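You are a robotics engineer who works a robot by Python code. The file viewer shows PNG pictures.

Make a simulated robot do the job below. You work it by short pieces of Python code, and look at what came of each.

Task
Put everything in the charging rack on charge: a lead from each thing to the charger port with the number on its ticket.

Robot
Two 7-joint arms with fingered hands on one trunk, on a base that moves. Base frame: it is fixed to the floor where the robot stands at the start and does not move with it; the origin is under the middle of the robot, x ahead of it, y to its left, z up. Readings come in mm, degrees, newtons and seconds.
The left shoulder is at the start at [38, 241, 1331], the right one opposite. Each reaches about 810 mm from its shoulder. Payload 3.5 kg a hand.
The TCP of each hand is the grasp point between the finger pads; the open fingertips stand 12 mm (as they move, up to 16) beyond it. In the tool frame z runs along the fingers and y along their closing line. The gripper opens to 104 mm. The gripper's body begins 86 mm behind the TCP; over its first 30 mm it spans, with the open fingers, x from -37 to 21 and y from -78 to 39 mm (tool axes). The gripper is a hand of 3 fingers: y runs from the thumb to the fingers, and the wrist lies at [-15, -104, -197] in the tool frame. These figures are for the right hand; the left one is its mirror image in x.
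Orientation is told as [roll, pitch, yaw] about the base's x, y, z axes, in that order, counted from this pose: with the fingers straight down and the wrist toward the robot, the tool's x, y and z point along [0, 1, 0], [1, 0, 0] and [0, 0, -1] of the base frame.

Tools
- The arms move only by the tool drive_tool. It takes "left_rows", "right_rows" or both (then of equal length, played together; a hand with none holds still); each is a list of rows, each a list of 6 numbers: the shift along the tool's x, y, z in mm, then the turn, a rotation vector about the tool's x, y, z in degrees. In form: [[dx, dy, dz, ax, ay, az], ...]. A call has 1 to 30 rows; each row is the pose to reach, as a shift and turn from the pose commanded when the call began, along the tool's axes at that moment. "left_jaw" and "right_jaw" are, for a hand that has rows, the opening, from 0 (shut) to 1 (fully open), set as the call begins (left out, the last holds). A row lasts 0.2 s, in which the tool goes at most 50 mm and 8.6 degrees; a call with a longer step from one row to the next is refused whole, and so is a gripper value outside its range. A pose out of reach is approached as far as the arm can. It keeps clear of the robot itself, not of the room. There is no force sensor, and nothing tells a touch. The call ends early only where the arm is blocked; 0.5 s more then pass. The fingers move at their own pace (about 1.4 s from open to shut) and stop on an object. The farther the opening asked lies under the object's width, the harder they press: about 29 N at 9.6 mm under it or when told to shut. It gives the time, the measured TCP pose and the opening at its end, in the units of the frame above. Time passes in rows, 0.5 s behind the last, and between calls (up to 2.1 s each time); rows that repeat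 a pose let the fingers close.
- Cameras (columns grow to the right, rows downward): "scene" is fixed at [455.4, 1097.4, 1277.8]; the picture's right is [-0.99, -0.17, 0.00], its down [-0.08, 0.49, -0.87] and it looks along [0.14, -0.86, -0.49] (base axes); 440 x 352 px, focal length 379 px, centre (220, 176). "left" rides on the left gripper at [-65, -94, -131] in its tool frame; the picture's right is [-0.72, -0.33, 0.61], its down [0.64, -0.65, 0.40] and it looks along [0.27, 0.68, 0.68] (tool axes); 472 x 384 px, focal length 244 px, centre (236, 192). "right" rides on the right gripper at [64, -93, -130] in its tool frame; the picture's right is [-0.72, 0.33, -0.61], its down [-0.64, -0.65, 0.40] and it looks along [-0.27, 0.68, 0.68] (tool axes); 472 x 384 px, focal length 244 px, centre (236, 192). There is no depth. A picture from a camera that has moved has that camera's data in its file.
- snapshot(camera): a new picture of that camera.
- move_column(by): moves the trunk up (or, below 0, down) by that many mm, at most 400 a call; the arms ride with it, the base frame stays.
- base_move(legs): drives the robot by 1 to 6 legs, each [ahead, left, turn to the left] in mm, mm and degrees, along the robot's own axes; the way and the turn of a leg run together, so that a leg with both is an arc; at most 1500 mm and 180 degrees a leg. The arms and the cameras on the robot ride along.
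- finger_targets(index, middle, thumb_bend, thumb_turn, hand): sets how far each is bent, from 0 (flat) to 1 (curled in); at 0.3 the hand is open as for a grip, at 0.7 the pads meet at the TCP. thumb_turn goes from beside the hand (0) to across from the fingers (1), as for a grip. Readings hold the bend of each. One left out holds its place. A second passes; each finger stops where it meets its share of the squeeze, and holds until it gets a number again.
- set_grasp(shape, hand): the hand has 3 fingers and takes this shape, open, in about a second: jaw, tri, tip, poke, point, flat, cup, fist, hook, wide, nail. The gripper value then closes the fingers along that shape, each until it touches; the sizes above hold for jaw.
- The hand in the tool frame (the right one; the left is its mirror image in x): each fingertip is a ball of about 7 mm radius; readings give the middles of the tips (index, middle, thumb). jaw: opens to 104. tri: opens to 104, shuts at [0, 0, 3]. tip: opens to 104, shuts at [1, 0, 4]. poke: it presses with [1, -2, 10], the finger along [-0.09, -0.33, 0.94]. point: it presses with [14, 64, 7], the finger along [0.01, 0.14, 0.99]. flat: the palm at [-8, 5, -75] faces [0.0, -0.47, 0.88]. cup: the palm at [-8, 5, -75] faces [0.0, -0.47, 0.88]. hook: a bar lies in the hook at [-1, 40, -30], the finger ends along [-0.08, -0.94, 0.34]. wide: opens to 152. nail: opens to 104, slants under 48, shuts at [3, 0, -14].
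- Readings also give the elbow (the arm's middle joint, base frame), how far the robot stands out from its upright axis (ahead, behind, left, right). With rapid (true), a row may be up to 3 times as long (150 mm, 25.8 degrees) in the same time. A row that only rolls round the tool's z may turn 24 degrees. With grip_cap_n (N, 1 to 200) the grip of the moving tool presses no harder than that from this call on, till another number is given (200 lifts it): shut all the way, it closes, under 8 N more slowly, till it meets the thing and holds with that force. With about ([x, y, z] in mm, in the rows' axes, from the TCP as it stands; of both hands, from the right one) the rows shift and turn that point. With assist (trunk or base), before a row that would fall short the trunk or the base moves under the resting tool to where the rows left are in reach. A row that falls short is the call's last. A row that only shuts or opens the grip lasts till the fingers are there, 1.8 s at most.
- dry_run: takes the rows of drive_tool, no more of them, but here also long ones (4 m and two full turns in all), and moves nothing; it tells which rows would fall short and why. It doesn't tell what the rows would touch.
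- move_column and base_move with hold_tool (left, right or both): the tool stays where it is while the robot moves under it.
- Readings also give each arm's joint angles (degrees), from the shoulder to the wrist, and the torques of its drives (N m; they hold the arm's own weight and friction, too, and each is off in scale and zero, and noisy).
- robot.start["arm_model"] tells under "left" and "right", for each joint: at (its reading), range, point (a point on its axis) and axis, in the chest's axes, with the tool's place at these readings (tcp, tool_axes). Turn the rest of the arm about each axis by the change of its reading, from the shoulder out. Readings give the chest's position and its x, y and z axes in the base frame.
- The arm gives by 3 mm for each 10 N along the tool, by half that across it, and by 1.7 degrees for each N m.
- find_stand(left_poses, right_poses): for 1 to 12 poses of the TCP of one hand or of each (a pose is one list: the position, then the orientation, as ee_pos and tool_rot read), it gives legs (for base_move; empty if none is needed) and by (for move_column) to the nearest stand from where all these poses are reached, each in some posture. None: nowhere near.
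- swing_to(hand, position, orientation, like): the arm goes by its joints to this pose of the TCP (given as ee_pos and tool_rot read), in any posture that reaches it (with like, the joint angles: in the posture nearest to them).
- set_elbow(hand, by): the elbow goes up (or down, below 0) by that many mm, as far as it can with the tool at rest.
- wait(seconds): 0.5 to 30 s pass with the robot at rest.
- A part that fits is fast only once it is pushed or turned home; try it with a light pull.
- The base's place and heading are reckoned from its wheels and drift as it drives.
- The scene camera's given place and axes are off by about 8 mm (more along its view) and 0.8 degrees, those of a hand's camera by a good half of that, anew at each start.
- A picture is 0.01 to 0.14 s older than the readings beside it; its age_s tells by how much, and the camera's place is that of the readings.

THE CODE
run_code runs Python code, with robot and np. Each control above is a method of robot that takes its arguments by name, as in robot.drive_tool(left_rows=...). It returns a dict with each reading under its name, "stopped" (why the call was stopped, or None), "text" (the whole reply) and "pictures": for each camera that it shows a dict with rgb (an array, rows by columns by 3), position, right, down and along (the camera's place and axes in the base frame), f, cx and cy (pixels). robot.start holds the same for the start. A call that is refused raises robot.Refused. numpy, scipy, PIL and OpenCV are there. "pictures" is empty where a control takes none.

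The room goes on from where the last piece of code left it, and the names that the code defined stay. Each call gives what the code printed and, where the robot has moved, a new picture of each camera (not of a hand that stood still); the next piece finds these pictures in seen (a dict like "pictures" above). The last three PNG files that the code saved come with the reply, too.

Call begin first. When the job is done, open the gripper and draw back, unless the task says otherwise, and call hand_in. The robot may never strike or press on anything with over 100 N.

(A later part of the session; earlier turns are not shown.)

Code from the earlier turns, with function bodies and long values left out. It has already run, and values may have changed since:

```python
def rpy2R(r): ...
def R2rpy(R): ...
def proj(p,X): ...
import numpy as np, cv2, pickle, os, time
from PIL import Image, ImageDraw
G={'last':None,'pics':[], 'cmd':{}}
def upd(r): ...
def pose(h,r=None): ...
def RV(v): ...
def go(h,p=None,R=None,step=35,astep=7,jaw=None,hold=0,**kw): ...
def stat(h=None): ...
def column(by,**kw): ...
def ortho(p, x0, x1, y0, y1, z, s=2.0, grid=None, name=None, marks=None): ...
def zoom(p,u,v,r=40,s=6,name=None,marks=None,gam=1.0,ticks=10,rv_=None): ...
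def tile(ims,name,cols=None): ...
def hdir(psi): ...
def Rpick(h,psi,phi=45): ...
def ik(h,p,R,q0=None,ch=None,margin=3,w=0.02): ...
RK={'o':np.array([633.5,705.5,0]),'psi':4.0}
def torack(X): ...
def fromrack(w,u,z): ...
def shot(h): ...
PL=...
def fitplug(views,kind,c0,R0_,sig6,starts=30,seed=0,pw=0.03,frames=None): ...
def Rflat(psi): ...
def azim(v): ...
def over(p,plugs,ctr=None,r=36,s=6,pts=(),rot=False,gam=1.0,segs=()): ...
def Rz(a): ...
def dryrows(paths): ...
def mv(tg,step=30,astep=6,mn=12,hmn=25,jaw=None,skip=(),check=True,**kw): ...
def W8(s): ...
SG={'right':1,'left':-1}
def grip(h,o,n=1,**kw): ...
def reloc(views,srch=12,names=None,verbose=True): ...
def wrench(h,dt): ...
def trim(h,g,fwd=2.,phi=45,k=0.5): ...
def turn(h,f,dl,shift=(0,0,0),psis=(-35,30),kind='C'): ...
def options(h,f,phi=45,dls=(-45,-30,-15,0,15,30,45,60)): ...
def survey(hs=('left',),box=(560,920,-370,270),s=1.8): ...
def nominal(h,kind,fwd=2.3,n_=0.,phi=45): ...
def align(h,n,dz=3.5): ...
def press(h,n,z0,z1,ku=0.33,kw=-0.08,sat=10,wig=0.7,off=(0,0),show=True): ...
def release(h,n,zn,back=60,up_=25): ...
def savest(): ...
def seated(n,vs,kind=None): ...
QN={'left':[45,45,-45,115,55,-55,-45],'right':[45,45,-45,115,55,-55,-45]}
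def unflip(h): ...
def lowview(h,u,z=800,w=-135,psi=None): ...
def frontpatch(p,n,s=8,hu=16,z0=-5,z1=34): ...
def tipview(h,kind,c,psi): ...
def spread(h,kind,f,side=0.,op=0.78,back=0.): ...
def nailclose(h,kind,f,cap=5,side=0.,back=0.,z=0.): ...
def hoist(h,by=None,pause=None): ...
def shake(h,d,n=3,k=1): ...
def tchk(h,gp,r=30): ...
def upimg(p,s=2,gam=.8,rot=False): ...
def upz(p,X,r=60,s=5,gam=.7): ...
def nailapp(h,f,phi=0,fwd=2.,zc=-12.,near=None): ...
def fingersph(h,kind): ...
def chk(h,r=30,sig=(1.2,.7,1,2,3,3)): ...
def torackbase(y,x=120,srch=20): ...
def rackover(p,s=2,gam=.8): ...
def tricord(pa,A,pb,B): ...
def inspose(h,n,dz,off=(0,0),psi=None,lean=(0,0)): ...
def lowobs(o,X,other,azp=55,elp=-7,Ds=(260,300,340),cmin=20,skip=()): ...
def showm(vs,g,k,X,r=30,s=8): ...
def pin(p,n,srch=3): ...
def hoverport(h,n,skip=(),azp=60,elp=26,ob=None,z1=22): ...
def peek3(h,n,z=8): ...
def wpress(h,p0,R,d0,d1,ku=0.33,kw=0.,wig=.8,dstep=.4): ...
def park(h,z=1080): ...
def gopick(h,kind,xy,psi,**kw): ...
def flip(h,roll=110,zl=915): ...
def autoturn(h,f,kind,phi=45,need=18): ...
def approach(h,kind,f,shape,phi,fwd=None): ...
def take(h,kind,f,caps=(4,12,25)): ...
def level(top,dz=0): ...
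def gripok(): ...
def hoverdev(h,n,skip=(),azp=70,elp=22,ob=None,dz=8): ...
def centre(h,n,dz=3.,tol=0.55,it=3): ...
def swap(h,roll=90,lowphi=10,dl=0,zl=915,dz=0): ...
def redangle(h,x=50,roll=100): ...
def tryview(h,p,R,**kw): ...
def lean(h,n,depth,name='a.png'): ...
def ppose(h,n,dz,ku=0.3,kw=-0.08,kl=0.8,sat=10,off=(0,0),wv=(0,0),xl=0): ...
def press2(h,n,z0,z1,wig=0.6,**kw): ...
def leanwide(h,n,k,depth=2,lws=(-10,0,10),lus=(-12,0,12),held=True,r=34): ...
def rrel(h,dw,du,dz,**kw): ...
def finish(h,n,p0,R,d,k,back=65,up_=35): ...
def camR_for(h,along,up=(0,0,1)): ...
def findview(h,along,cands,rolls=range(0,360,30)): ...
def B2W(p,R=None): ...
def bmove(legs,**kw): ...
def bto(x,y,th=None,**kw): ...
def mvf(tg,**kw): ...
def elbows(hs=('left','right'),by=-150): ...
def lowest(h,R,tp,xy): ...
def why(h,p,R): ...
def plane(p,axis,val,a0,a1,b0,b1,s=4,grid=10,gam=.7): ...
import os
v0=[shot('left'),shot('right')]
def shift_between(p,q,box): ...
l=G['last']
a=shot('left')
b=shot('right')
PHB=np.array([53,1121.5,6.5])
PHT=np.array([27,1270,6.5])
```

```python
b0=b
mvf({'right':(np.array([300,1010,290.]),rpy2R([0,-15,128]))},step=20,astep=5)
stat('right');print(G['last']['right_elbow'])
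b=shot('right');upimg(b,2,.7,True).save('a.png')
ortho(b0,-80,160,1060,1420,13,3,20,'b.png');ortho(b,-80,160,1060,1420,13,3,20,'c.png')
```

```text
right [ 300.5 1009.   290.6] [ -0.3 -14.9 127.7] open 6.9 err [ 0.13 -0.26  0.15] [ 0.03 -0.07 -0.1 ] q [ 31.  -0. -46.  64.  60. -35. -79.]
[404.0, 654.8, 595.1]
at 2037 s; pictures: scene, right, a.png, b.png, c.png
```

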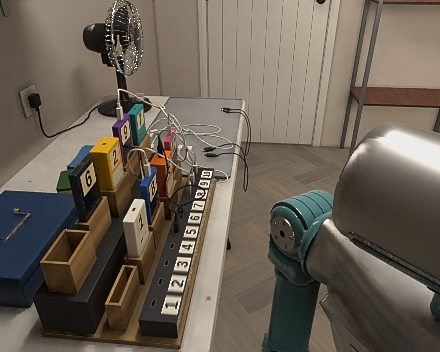

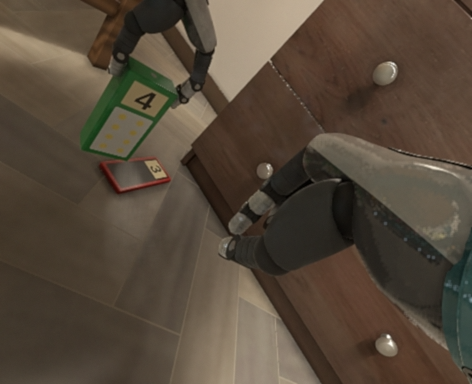

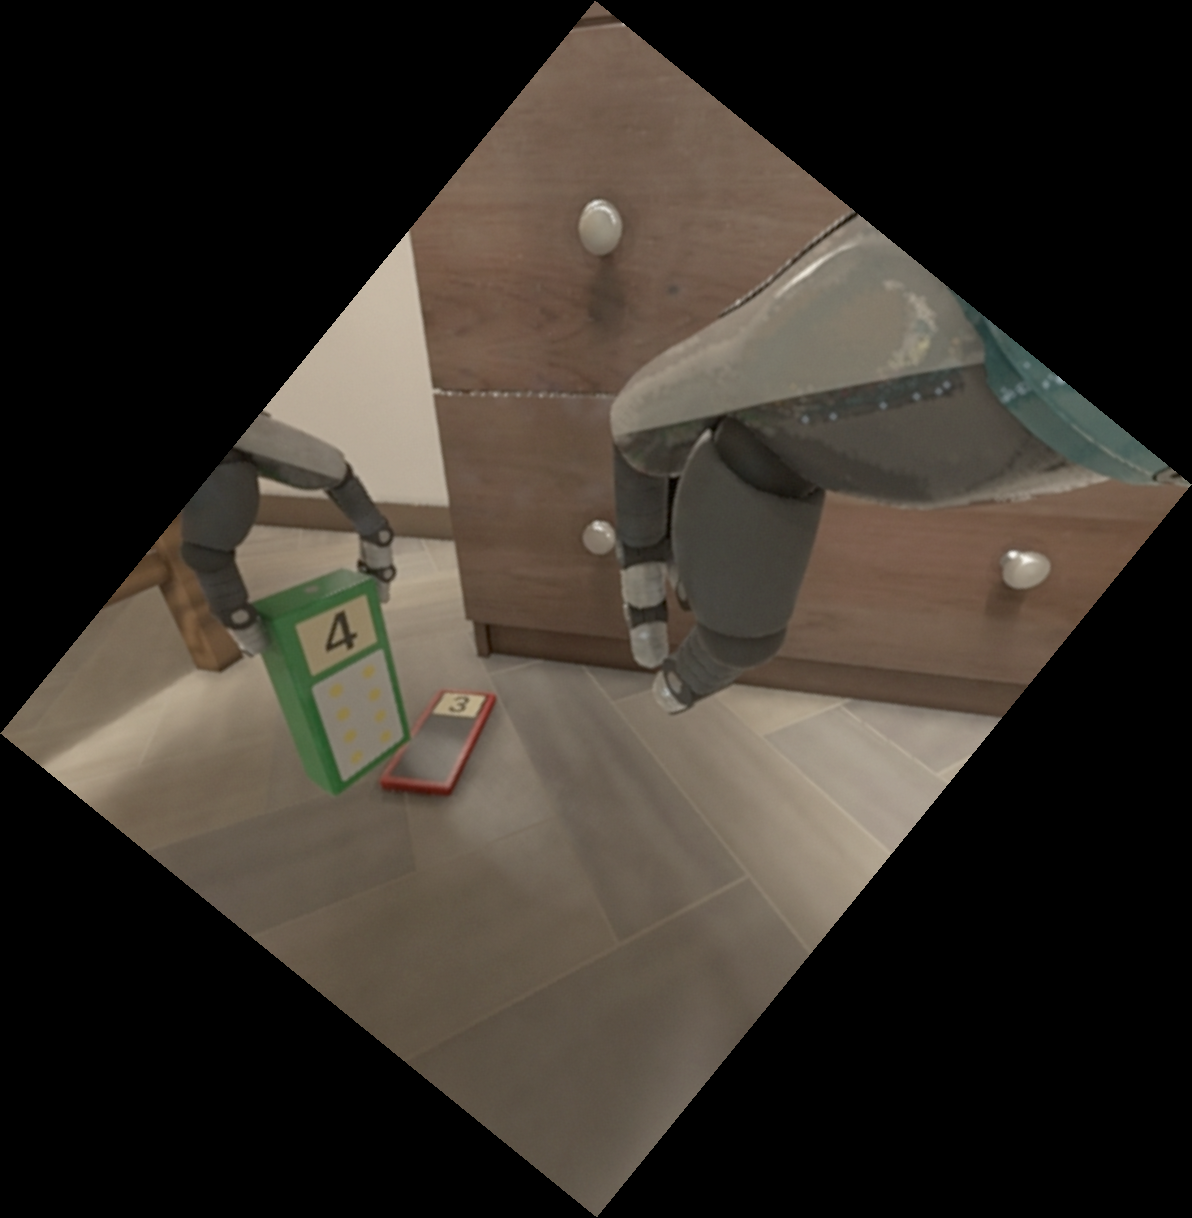

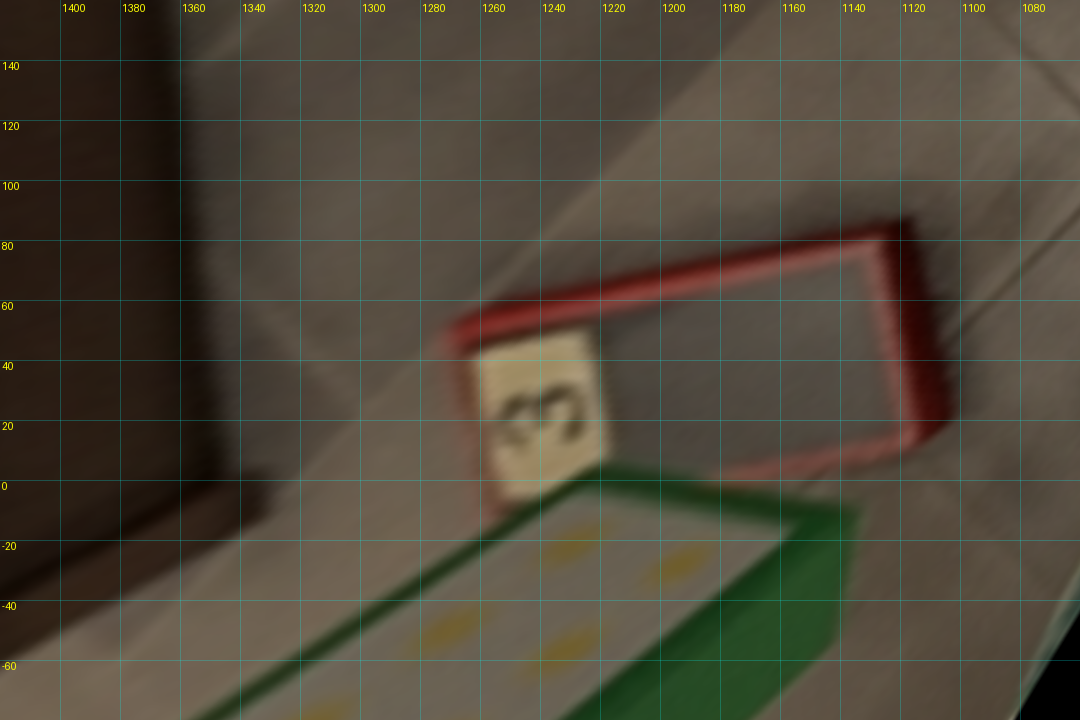

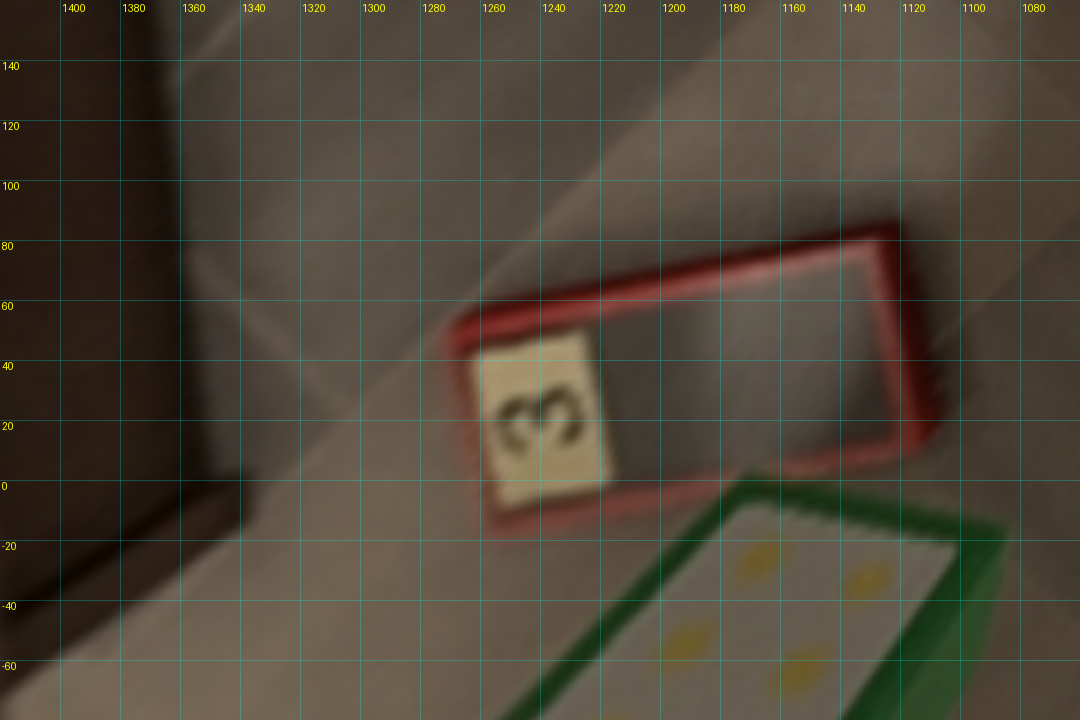

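```python
def brighten(p,g=.55):
    q=dict(p);q['rgb']=(255*(np.asarray(p['rgb'])/255.)**g).astype(np.uint8);return q
ortho(brighten(b0),-60,120,1290,1440,0,5,10,'b.png');ortho(brighten(b),-60,120,1290,1440,0,5,10,'c.png')
tile([Image.open('b.png'),Image.open('c.png')],'a.png');os.remove('b.png');os.remove('c.png')
u=proj(b,[-9,1350,20]);u0=proj(b0,[-9,1350,20])
tile([zoom(b0,*u0,24,14,gam=.55,ticks=5),zoom(b,*u,24,14,gam=.55,ticks=5)],'b.png')
```

```text
at 2037 s; pictures: a.png, b.png
```

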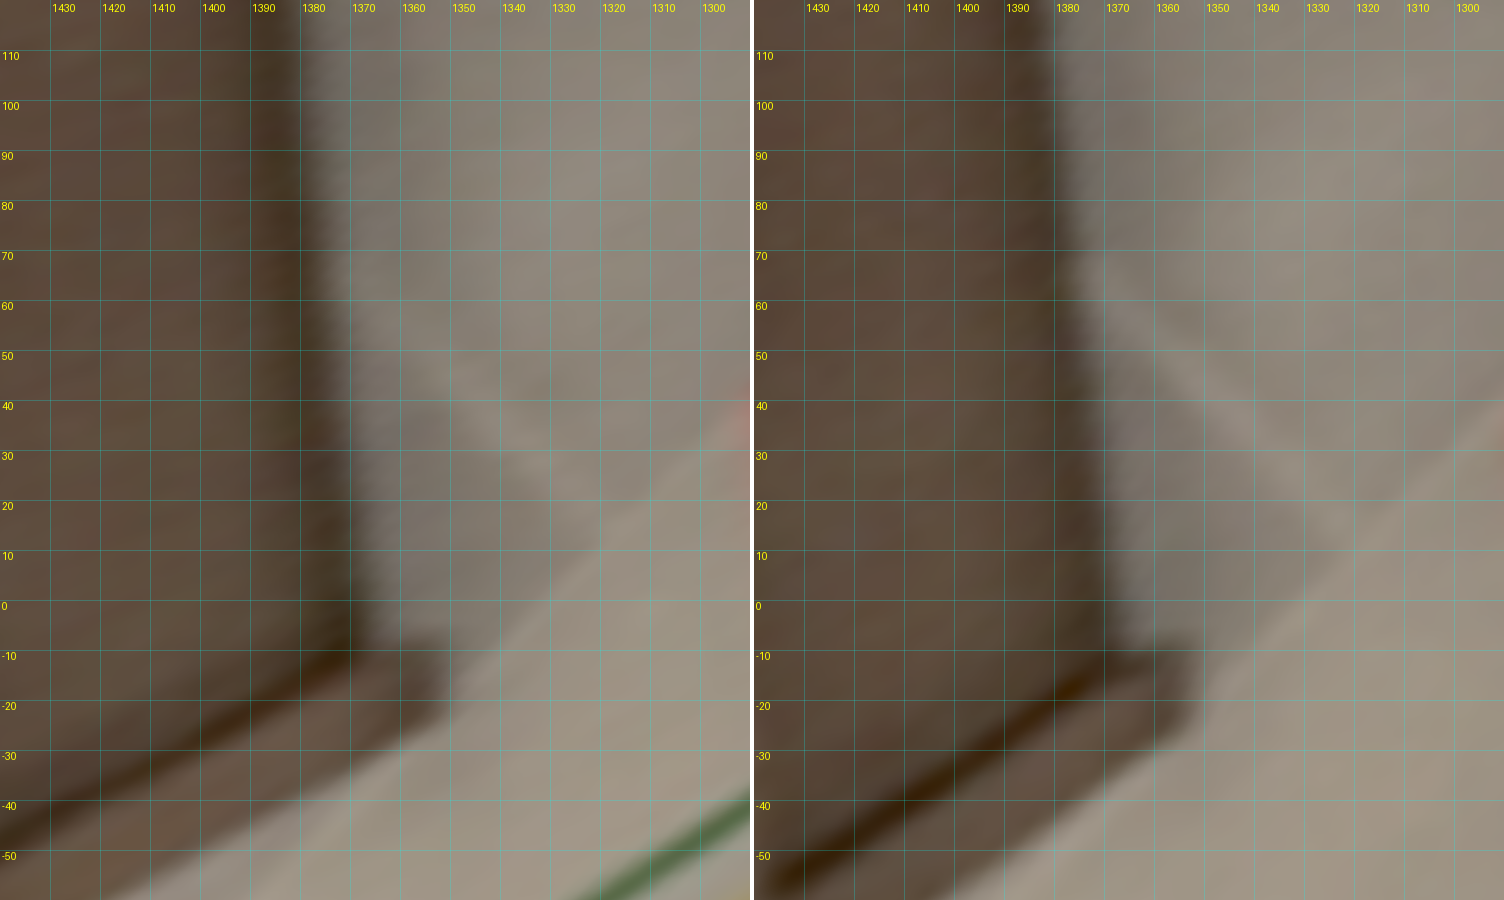

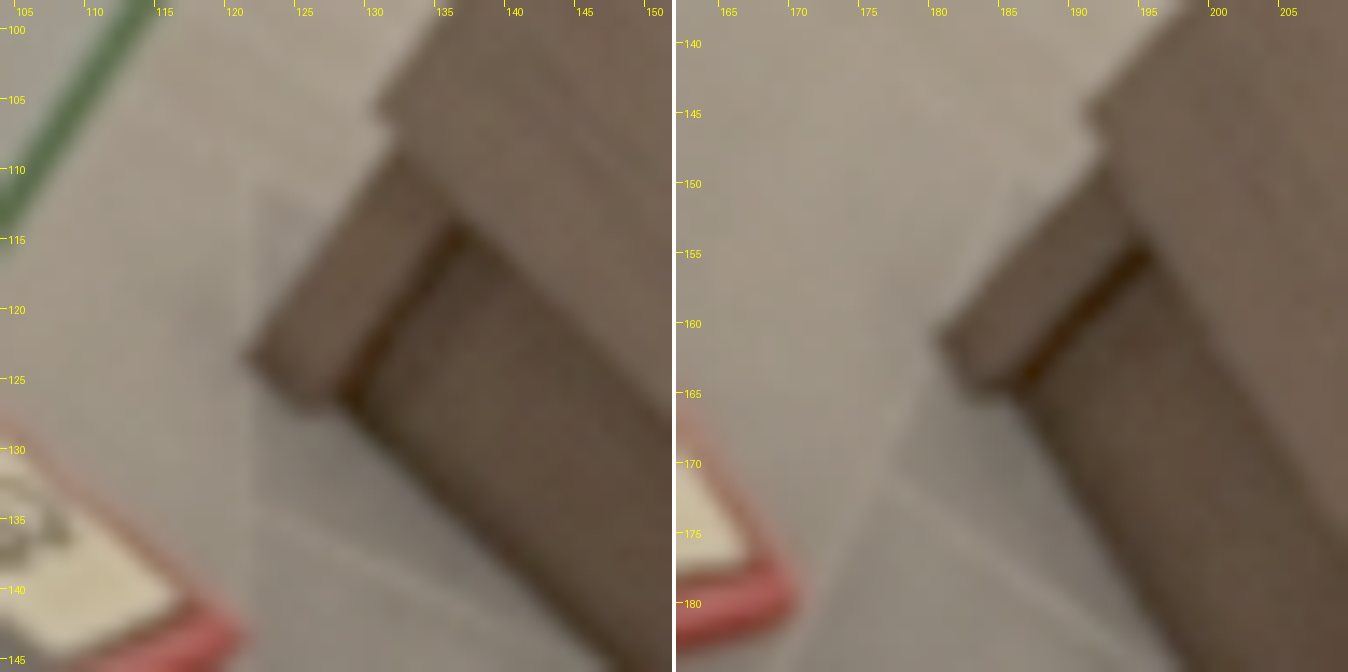

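```python
src='''
PL['PH']=dict(W=72,L=148,T=13,tw=.02,tt=.02,tl=.02);PL['D4']=dict(W=62,L=140,T=34,tw=.02,tt=.02,tl=.02)
WL={'o':np.array([-15.,1352,0]),'az':97.4}
def fromwall(s,n,z): return WL['o']+s*hdir(WL['az']-90)+n*hdir(WL['az'])+[0,0,z]
def towall(X):
    d=np.asarray(X,float)-WL['o'];return np.array([d@hdir(WL['az']-90),d@hdir(WL['az']),d[2]])
PE=np.array([0,31,126.5])
def pusher(X,az,pitch=0):
    R=rpy2R([0,-pitch,az]);return np.asarray(X,float)-R@PE,R
def phfit(vs,c,R,sig=(4,3,0,0,0,3)):
    g=fitplug(vs,'PH',c,R,sig,16,pw=0.01);a=g[1][:,0]
    print('phone near',towall(g[0]-74*a).round(1),'far',towall(g[0]+74*a).round(1),'az %.1f el %.1f'%(azim(a),np.degrees(np.arcsin(-a[2]))),g[2]);return g
def d4fit(v,T=None):
    T=T or G['meas']['left'];R0=np.array([[0,0,1.],[0,1,0],[-1,0,0]]).T
    g=fitplug([v],'D4',T[0]+T[1]@np.array([0,0,56.5]),T[1]@R0,(1.5,1,1,1.5,1.5,1.5),10,pw=0.03)
    print('d4 in hand: bottom',(T[1].T@(g[0]+70*g[1][:,0]-T[0])).round(1),'axis',(T[1].T@g[1][:,0]).round(3),g[2]);return g
'''
open('/workdir/lib31.py','w').write(src);exec(src)
ph=phfit([b0,b],np.array([30.7,1192,6.5]),Rflat(101.5))
g4=d4fit(b,pose('left'))
over(b,[('PH',ph[0],ph[1]),('D4',g4[0],g4[1])],ctr=np.array([40,1150,90.]),r=75,s=6,gam=.7).save('a.png')
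near=ph[0]-74*ph[1][:,0];az=azim(ph[1][:,0])
for dn in (-15,0,40,85):
    X=near*[1,1,0]+dn*hdir(az)+[0,0,1];p,R=pusher(X,az+4);print(dn,p.round(0),dryrows({'left':[(p+[0,0,60],R),(p,R)]}))
```

```text
phone near [  30.3 -237.4    6.5] far [ 18.8 -89.9   6.5] az 101.8 el -0.0 3.1
d4 in hand: bottom [  3.1  -1.  127. ] axis [ 0.03 -0.    1.  ] 2.62
-15 [  57. 1076.  128.] None
0 [  54. 1091.  128.] None
40 [  46. 1130.  128.] None
85 [  37. 1174.  128.] None
at 2037 s; pictures: scene, a.png
```

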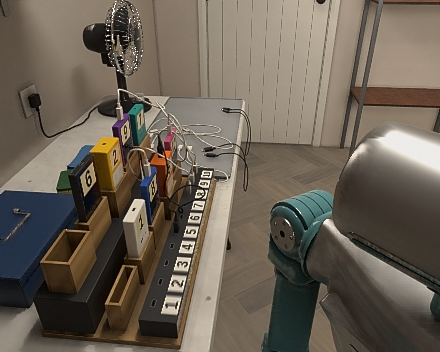

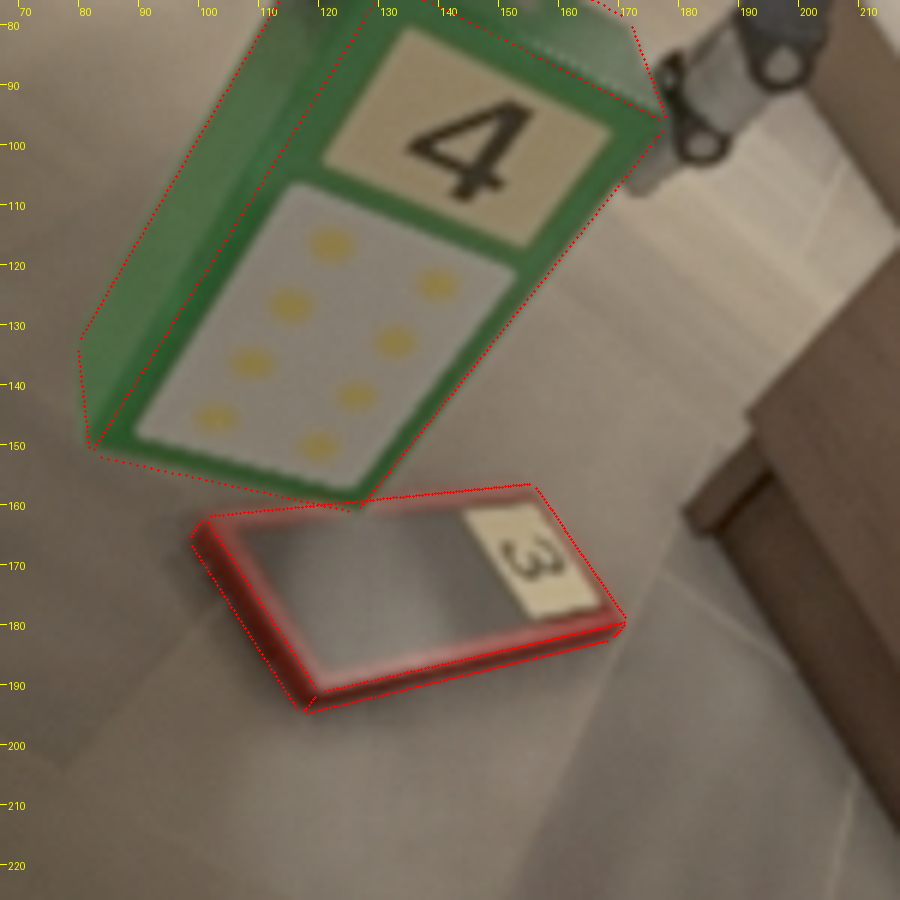

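```python
bto(95,720);stat()
def sidep(s,n,z,az=None):
    R=rpy2R([0,0,az or WL['az']]);return fromwall(s,n,z)-R@np.array([19.,0,127]),R
for s,n in ((75,-164),(38,-164),(70,-110),(38,-110)):
    p,R=sidep(s,n,2);print(s,n,p.round(0),dryrows({'left':[(p+[0,0,60],R),(p,R)]}))
for s,n,z,pt in ((2,-250,2,0),(2,-148,2,0),(2,-110,95,10),(2,-60,110,25),(2,-32,100,25)):
    p,R=pusher(fromwall(s,n,z),WL['az'],pt);print(s,n,z,p.round(0),towall(p).round(0),R[:,2].round(2),dryrows({'left':[(p+[0,0,60],R),(p,R)]}))
```

```text
left [  84.7 1115.3  249.7] [-0.1  0.  79.5] open 52.2 err [0. 0. 0.] [0. 0. 0.] q [-16.  12. -12.  90. -57. -34.  97.]
right [ 309.7 1070.5  291.9] [ -0.2 -14.9 127.6] open 6.9 err [0. 0. 0.] [0. 0. 0.] q [ 31.  -0. -46.  64.  60. -35. -78.]
base [100.0, 718.5, 44.6] chest [219.5, 837.5, 906.3] [0.6284, 0.617, -0.4738] out [440.0, 240.0, 356.0, 305.0] t 2038.6
75 -164 [  99. 1201.  129.] None
38 -164 [  63. 1197.  129.] None
70 -110 [  87. 1254.  129.] None
38 -110 [  56. 1250.  129.] None
2 -250 2 [  23. 1074.  128.] [   2. -281.  128.] [ 0.  0. -1.] None
2 -148 2 [  10. 1175.  128.] [   2. -179.  128.] [ 0.  0. -1.] None
2 -110 95 [   8. 1191.  214.] [   2. -162.  214.] [-0.02  0.17 -0.98] None
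2 -60 110 [   5. 1212.  212.] [   2. -142.  212.] [-0.05  0.42 -0.91] None
2 -32 100 [   2. 1240.  202.] [   2. -114.  202.] [-0.05  0.42 -0.91] None
at 2039 s; pictures: scene, right, left
```

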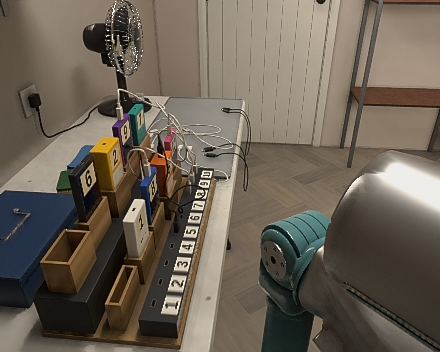

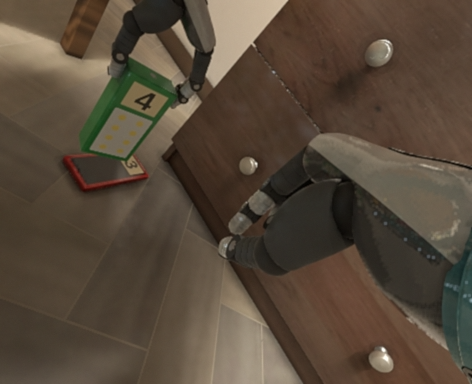

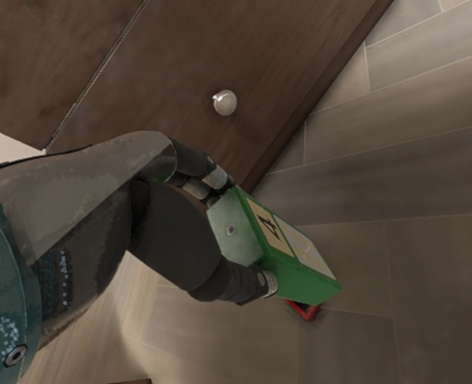

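```python
def chop(h,a,half,z=1.5,lean=0,pitch=0,yaw=0,lat=0):
    # robot frame: contact edge centre at (a,+-half,z); tool y points inward; lean>0: top toward the robot
    s=-SG[h];R=Rz(yaw)@RV([0,-lean,0])@rpy2R([0,-pitch,-s*90]);X=np.array([a,lat,0])+Rz(yaw)@np.array([0,s*half,z+17*abs(np.sin(np.radians(lean)))])
    return X-R@np.array([0,31,127.]),R
for half,As in ((36,(290,310,330)),(74,(280,300,320))):
  for a in As:
    for lean in (0,8,15):
        out=[]
        for h in ('left','right'):
            p,R=B2W(*chop(h,a,half,lean=lean));q,e=ik(h,p,R,QN[h],margin=1);t=dryrows({h:[(p+[0,0,150],R),(p+[0,0,60],R),(p,R)]})
            out.append((round(e,1),q.round().astype(int).tolist() if h=='left' else '',(t or 'ok')[:90]))
        print(half,a,lean,out)
```

```text
36 290 0 [(4.2, [37, -4, -51, 9, 116, -29, -150], 'left hand would fall short: row 3 (row 3: the arm is stretched; short by 4.0 mm and 0.0 de'), (4.2, '', 'right hand would fall short: row 3 (row 3: the arm is stretched; short by 7.0 mm and 0.0 d')]
36 290 8 [(0.1, [43, 2, -130, 25, 63, 22, -25], "left hand would fall short: row 3 (row 3: the arm would meet the robot's body; short by 18"), (0.1, '', "right hand would fall short: row 3 (row 3: the arm would meet the robot's body; short by 1")]
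36 290 15 [(0.1, [34, 5, -99, 25, 42, 21, -39], "left hand would fall short: row 2, 3 (row 2: the arm would meet the robot's body; short by"), (0.1, '', "right hand would fall short: row 2, 3 (row 2: the arm would meet the robot's body; short b")]
36 310 0 [(16.8, [40, -6, -39, 4, 106, -32, -151], 'left hand would fall short: row 3 (row 3: the arm is stretched; short by 8.0 mm and 0.0 de'), (16.7, '', 'right hand would fall short: row 3 (row 3: the arm is stretched; short by 10.0 mm and 0.0 ')]
36 310 8 [(0.2, [45, -1, -138, 20, 64, 24, -16], 'ok'), (0.2, '', 'ok')]
36 310 15 [(0.2, [37, 3, -107, 22, 47, 22, -35], "left hand would fall short: row 2, 3 (row 2: the arm would meet the robot's body; short by"), (0.2, '', "right hand would fall short: row 2, 3 (row 2: the arm would meet the robot's body; short b")]
36 330 0 [(29.3, [35, 0, -47, 23, 96, -29, -131], 'left hand would fall short: row 3 (row 3: the arm is stretched; short by 14.0 mm and 0.0 d'), (29.3, '', 'right hand would fall short: row 3 (row 3: the arm is stretched; short by 16.0 mm and 0.0 ')]
36 330 8 [(1.9, [44, -4, -146, 11, 61, 27, -4], 'ok'), (1.9, '', 'right hand would fall short: row 3 (row 3: the arm is stretched; short by 4.0 mm and 0.0 d')]
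36 330 15 [(0.3, [39, 0, -117, 16, 50, 25, -27], 'ok'), (0.2, '', 'ok')]
74 280 0 [(0.2, [34, 4, -53, 18, 116, -30, -146], 'ok'), (0.2, '', 'ok')]
74 280 8 [(0.3, [44, 9, -128, 32, 64, 23, -30], "left hand would fall short: row 3 (row 3: the arm would meet the robot's body; short by 39"), (0.0, '', 'ok')]
74 280 15 [(0.3, [33, 11, -101, 30, 45, 23, -41], "left hand would fall short: row 2, 3 (row 2: the arm would meet the robot's body; short by"), (0.3, '', "right hand would fall short: row 2, 3 (row 2: the arm would meet the robot's body; short b")]
74 300 0 [(2.9, [37, 1, -51, 11, 116, -32, -149], 'ok'), (3.0, '', 'right hand would fall short: row 3 (row 3: the arm is stretched; short by 5.0 mm and 0.0 d')]
74 300 8 [(0.1, [46, 7, -135, 28, 65, 25, -24], 'ok'), (0.1, '', 'ok')]
74 300 15 [(0.0, [37, 10, -108, 29, 50, 24, -39], "left hand would fall short: row 2, 3 (row 2: the arm would meet the robot's body; short by"), (0.0, '', "right hand would fall short: row 2, 3 (row 2: the arm would meet the robot's body; short b")]
74 320 0 [(14.2, [36, 3, -45, 19, 103, -33, -139], 'left hand would fall short: row 3 (row 3: the arm is stretched; short by 7.0 mm and 0.0 de'), (14.5, '', 'right hand would fall short: row 3 (row 3: the arm is stretched; short by 10.0 mm and 0.0 ')]
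74 320 8 [(0.3, [47, 4, -140, 24, 65, 27, -16], 'ok'), (0.1, '', 'ok')]
74 320 15 [(0.1, [40, 8, -115, 26, 54, 25, -35], 'ok'), (0.1, '', 'ok')]
at 2039 s; pictures: scene
```

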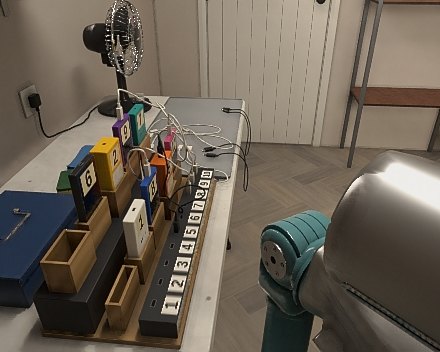

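```python
src='''
def chop(h,a,half,z=1.5,lean=0,pitch=0,yaw=0,lat=0):
    s=-SG[h];R=Rz(yaw)@RV([0,-lean,0])@rpy2R([0,-pitch,-s*90]);X=np.array([a,lat,0])+Rz(yaw)@np.array([0,s*half,z+17*abs(np.sin(np.radians(lean)))])
    return X-R@np.array([0,31,127.]),R
'''
open('/workdir/lib31.py','a').write(src)
open('/workdir/notes.txt','a').write('NEW PLAN: chopsticks d4 (left) + d2 (right), phone centre (31,1192) az101.8, base (94,868,101), chop(h,320,36,lean=11); put phone on table, return tools, pick phone across width.\n')
mvf({'left':B2W([290,260,270],rpy2R([0,0,15])),'right':B2W([310,-150,280],rpy2R([0,0,25]))},step=18,astep=5)
bto(85,680)
for by in (125,125,120):
    column(by);l=G['last'];print(l['chest position'],l['stands out'],l['left_elbow'],l['right_elbow'],l['left_ee_pos'],l['right_ee_pos'])
mvf({'left':[B2W([320,230,790],rpy2R([0,0,8])),B2W([350,200,940],rpy2R([0,0,0]))],'right':[B2W([310,-180,790],rpy2R([0,0,10])),B2W([335,-200,900],rpy2R([0,0,0]))]},step=18,astep=5)
elbows();stat();print(G['last']['left_fingertips'])
```

```text
[162.9, 757.6, 1029.9] [358.0, 240.0, 307.0, 340.0] [-121.3, 842.5, 770.2] [279.3, 479.3, 753.9] [109.2, 1068.1, 393.5] [410.2, 789.5, 403.5]
[126.9, 723.1, 1154.3] [358.0, 240.0, 296.0, 363.0] [-104.6, 810.7, 872.4] [290.0, 463.8, 863.6] [108.8, 1067.2, 519.5] [410.6, 791.2, 527.4]
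[102.7, 700.4, 1274.3] [358.0, 240.0, 361.0, 376.0] [-154.5, 865.1, 991.3] [296.5, 459.3, 981.8] [108.4, 1066.8, 639.9] [409.8, 791.0, 647.6]
out [417.0, 240.0, 354.0, 369.0] [-104.7, 907.6, 977.2] [295.4, 458.8, 985.0]
left [ 189.2 1068.3  938.3] [ 0.  -0.5 44.8] open 51.9 err [0. 0. 0.] [0. 0. 0.] q [ -5.  12. -12. 143.  -1. -95.  16.]
right [460.8 772.7 900.3] [-0.1  0.  44.7] open 6.9 err [0. 0. 0.] [0. 0. 0.] q [-11.  14. -14. 140.  -3. -85.  20.]
base [82.8, 680.0, 44.7] chest [102.6, 700.2, 1274.3] [0.7109, 0.6988, -0.079] out [417.0, 240.0, 354.0, 369.0] t 2054.7
[[-8.9, 36.3, 3.8], [9.0, 37.6, 4.2], [-0.2, -37.4, 3.8]]
at 2055 s; pictures: scene, right, left
```

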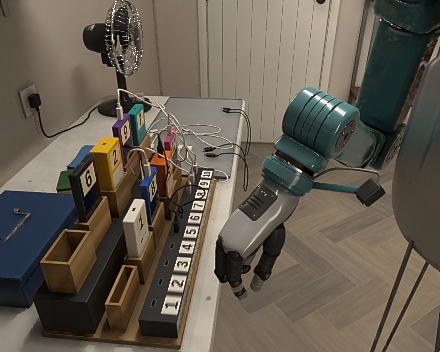

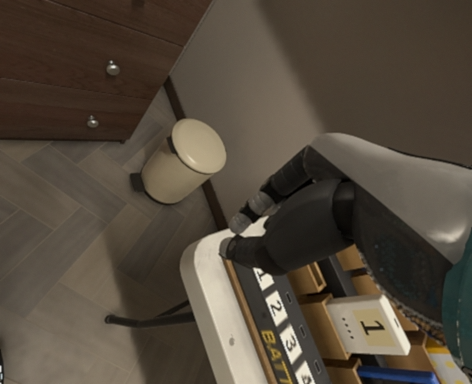

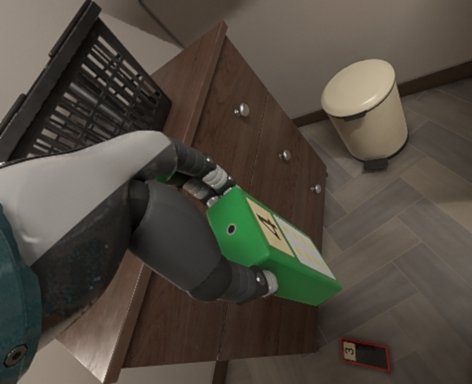

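```python
bto(70,640,0)
mvf({'left':B2W([420,230,1080],rpy2R([0,0,-20])),'right':(B2W([450,-170,1080]),rpy2R([0,0,45]))},step=18,astep=5)
upd(robot.set_grasp(shape='tri',hand='right'));grip('right',72/104,grip_cap_n=200)
bto(210,622)
vs=[shot('left'),shot('right')];reloc(vs,20);print(RK)
P2=fromrack(131,206.6,953);R2=Rpick('right',RK['psi']+180,0);print(R2rpy(R2),P2)
mv({'right':[(P2+[-40,0,130],R2),(P2+[0,0,70],R2)]},step=12,astep=4)
vs=[shot('left'),shot('right')];reloc(vs,8);print(RK);stat()
upimg(vs[1],2).save('a.png');upimg(vs[0],2,rot=True).save('b.png')
```

```text
reloc n 14 shift [-2.04  4.11  0.52  2.4 ] err med/max 0.23 0.34
reloc n 14 shift [ 0.   -0.01  0.01 -0.  ] err med/max 0.23 0.34
{'o': array([615.19, 739.81,   0.53]), 'psi': np.float64(7.392780771213519)}
[ 0.    0.   97.39] [771.69 551.78 953.53]
reloc n 13 shift [ 0.33 -0.36  0.   -0.74] err med/max 0.44 1.05
reloc n 13 shift [-0.  0. -0.  0.] err med/max 0.45 1.06
{'o': array([615.51, 739.45,  -0.21]), 'psi': np.float64(7.3947611312476065)}
left [ 628.7  852.7 1078. ] [  0.1   0.1 -20. ] open 51.9 err [0.  0.  0.3] [ 0.09 -0.03 -0.  ] q [  32.   31.   -8.  134.   44. -110.   17.]
right [ 771.7  551.6 1025.7] [-0.3 -0.1 97.5] open 71.9 err [ 0.   -0.05  0.55] [ 0.04 -0.07  0.03] q [ 69.   9. -39.  53.  76. -92. -67.]
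base [209.3, 619.0, 0.3] chest [239.5, 621.3, 1276.3] [0.9969, 0.0059, -0.078] out [637.0, 240.0, 463.0, 346.0] t 2069.4
at 2069 s; pictures: scene, right, left, a.png, b.png
```

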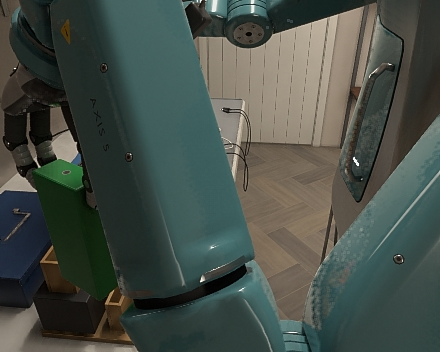

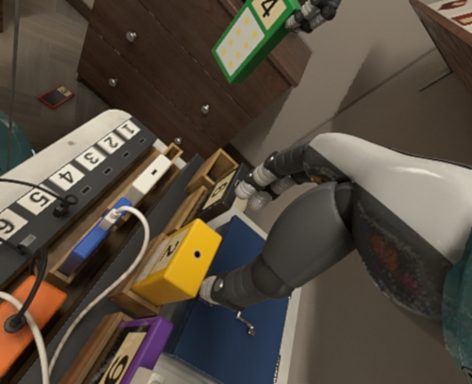

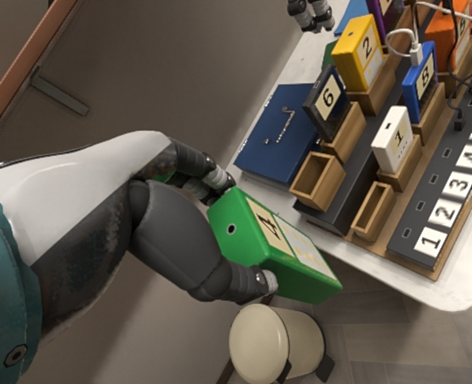

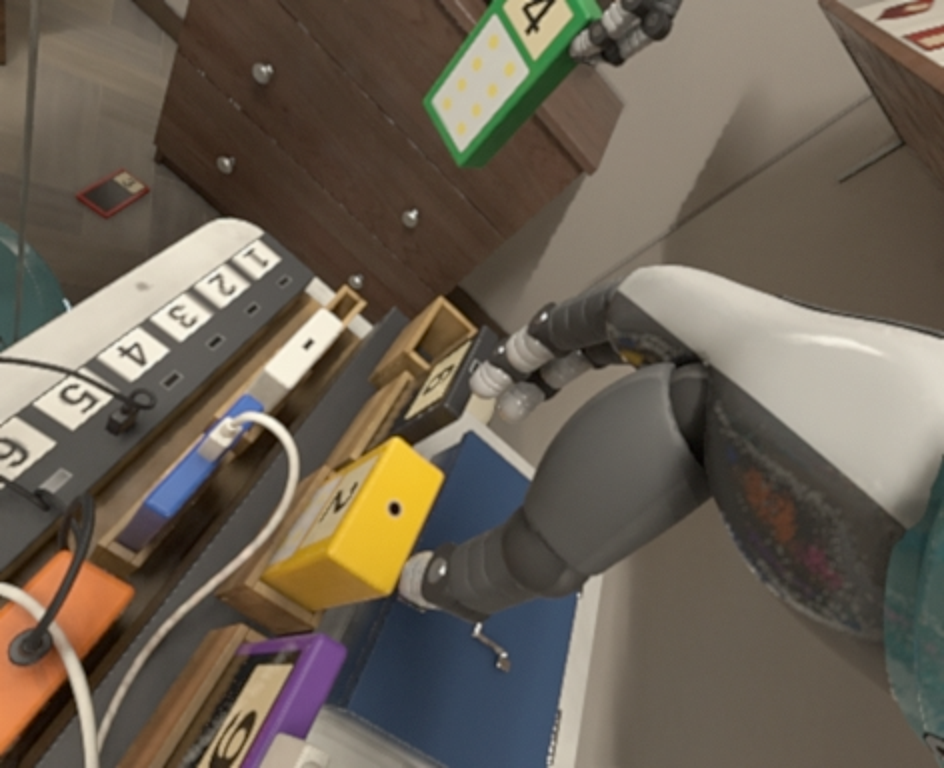

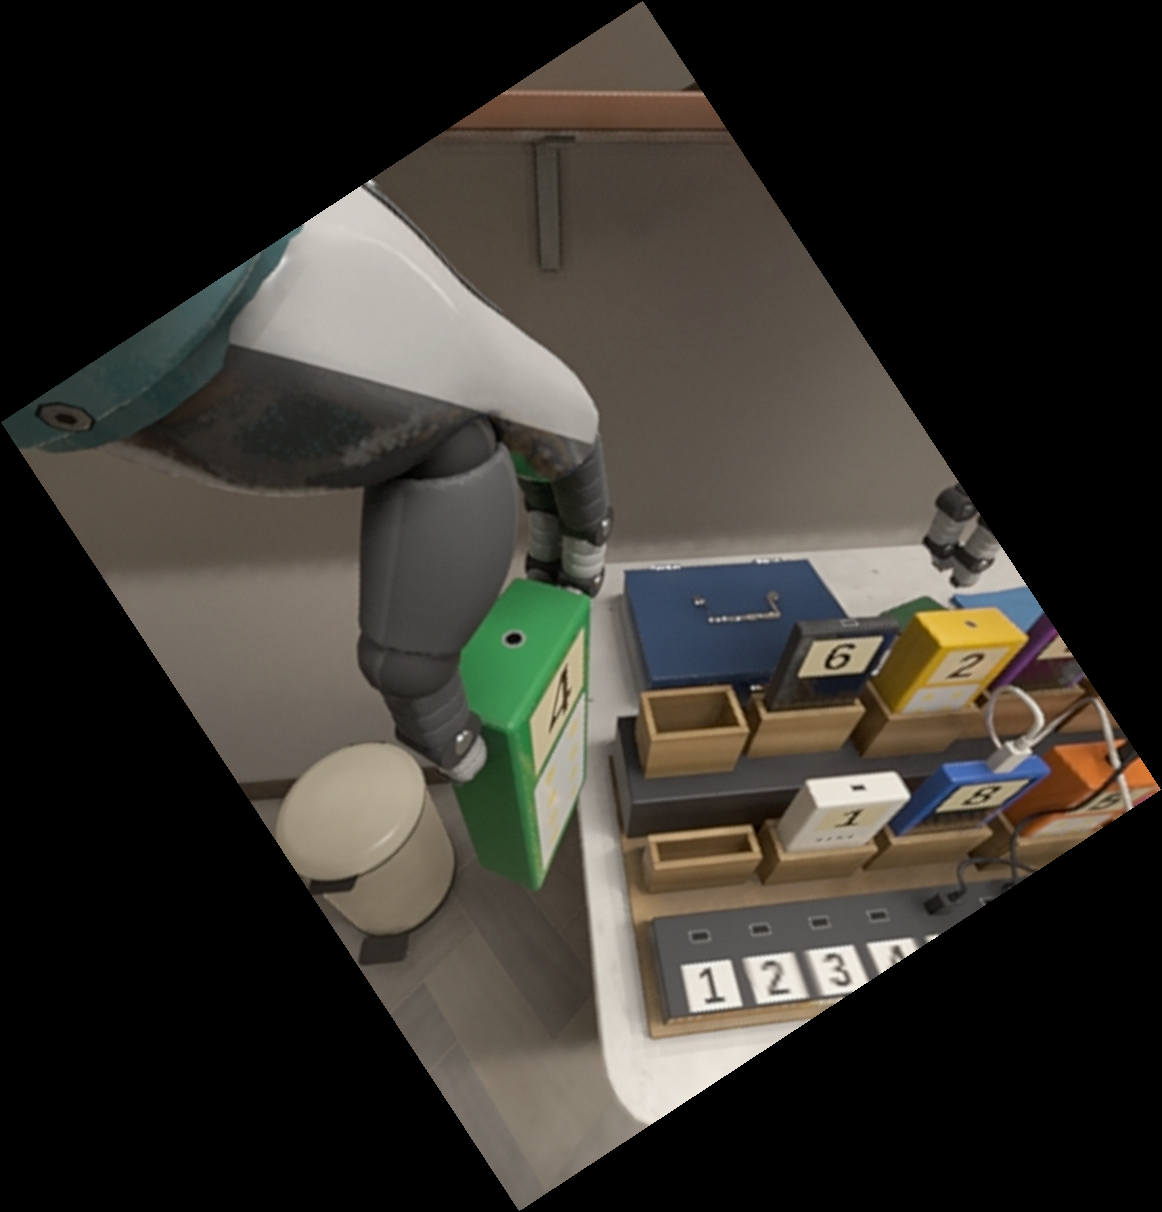

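```python
h='right';P2=fromrack(131,206.6,953);R2=Rpick('right',RK['psi']+180,0)
mvf({'left':(fromrack(-40,30,1090),rpy2R([0,0,-35]))},step=12)
go(h,P2+[0,0,26],R2,step=6);W8(.5)
vs=[shot('left'),shot('right')];reloc(vs,8);P2=fromrack(131,206.6,953);print(torack(G['cmd'][h][0]),G['last']['right_fingertips'])
tile([plane(vs[1],'z',965,130,290,80,180,5,10),upz(vs[0],fromrack(131,206,990),70,6)],'a.png')
```

```text
reloc n 12 shift [ 0.92  0.16 -0.2   0.09] err med/max 0.85 1.46
reloc n 12 shift [-0.01  0.   -0.02  0.  ] err med/max 0.86 1.48
[129.63 206.56 978.66] [[9.0, 43.0, 3.4], [-9.5, 44.0, 3.7], [-0.1, -44.5, 3.3]]
at 2075 s; pictures: scene, right, left, a.png
```

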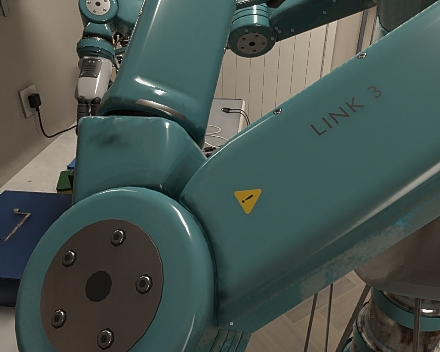

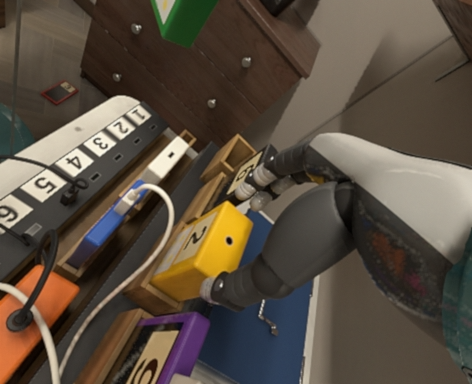

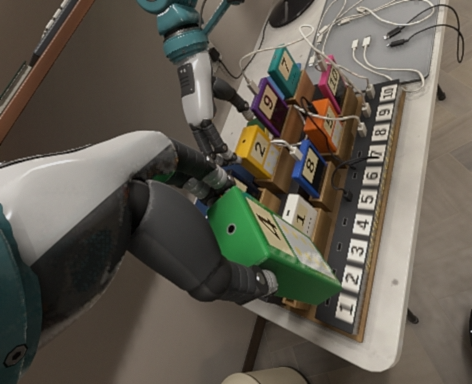

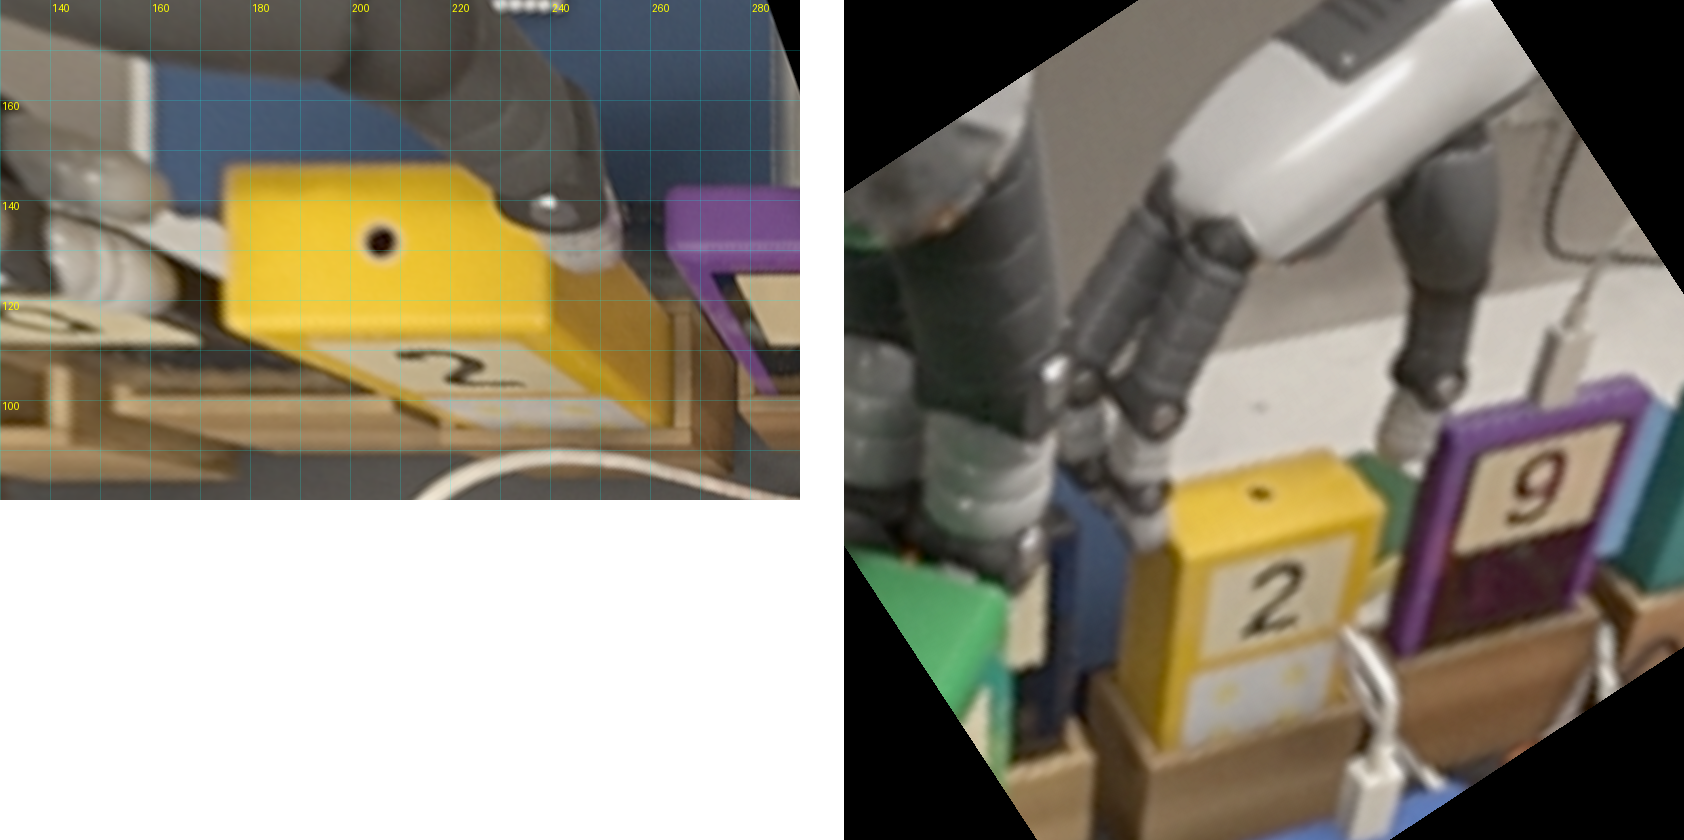

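```python
go(h,P2+[0,0,26],R2,step=3);W8(.5)
t0=np.array(G['last']['right_joint torques']);G['contact'][h]=True
for dz in (18,12,6,0.5):
    r=go(h,P2+[0,0,dz],R2,step=3);F=wrench(h,np.array(r['right_joint torques'])-t0);print(dz,(G['meas'][h][0]-G['cmd'][h][0]).round(1),F.round(0),r['right_fingertips'])
    if (G['meas'][h][0]-G['cmd'][h][0])[2]>2.8 or F[2]>7: raise Exception('touch')
for cap in (6,15,29):
    r=grip(h,0.0,grip_cap_n=cap);W8(.5);print(cap,G['last']['right_opening'],G['last']['right_fingertips'],(G['meas'][h][0]-G['cmd'][h][0]).round(1))
v0=[shot('left'),shot('right')];REF2={'v0':v0}
t0=np.array(G['last']['right_joint torques'])
for dz in (5,15):
    r=go(h,P2+[0,0,dz],R2,step=3);F=wrench(h,np.array(r['right_joint torques'])-t0);print(dz,(G['meas'][h][0]-G['cmd'][h][0]).round(1),F.round(1),r['right_fingertips'])
W8(20);vs=[shot('left'),shot('right')];print(G['last']['right_fingertips'],shift_between(v0[1],vs[1],(175,205,250,275)))
tile([upz(v0[0],fromrack(131,206,970),60,6),upz(vs[0],fromrack(131,206,970),60,6)],'a.png')
```

```text
18 [0.4 0.5 1.6] [-0.  0.  4.] [[9.0, 43.0, 3.4], [-7.7, 42.1, 3.9], [-0.1, -44.5, 3.3]]
12 [1.1 1.1 6.3] [-1. -1. 12.] [[9.0, 43.0, 3.4], [-8.7, 42.7, 3.2], [-0.1, -44.5, 3.3]]
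Traceback (most recent call last):
  File "code307", line 5, in <module>
    if (G['meas'][h][0]-G['cmd'][h][0])[2]>2.8 or F[2]>7: raise Exception('touch')
                                                          ^^^^^^^^^^^^^^^^^^^^^^^^
Exception: touch
at 2078 s; pictures: scene, right
```

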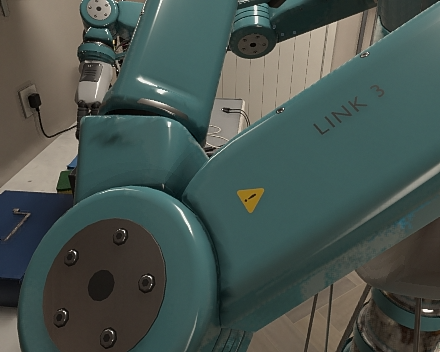

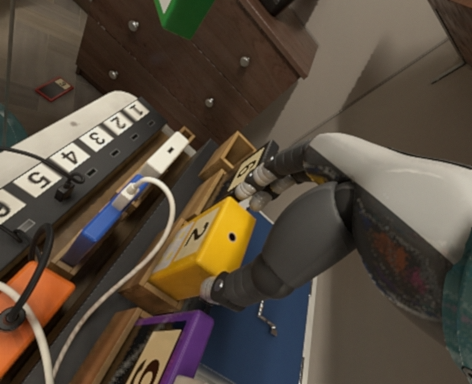

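```python
vt=[shot('left'),shot('right')]
r=go(h,P2+[0,0,26],R2,step=3);print((G['meas'][h][0]-G['cmd'][h][0]).round(1))
vs=[shot('left'),shot('right')]
tile([upz(vt[0],fromrack(131,250,1010),60,7),upz(vs[0],fromrack(131,250,1010),60,7)],'a.png')
tile([zoom(vt[1],215,280,70,6),zoom(vs[1],215,280,70,6)],'b.png')
```

```text
[-0.1 -0.8 -0.2]
at 2079 s; pictures: scene, right, a.png, b.png
```

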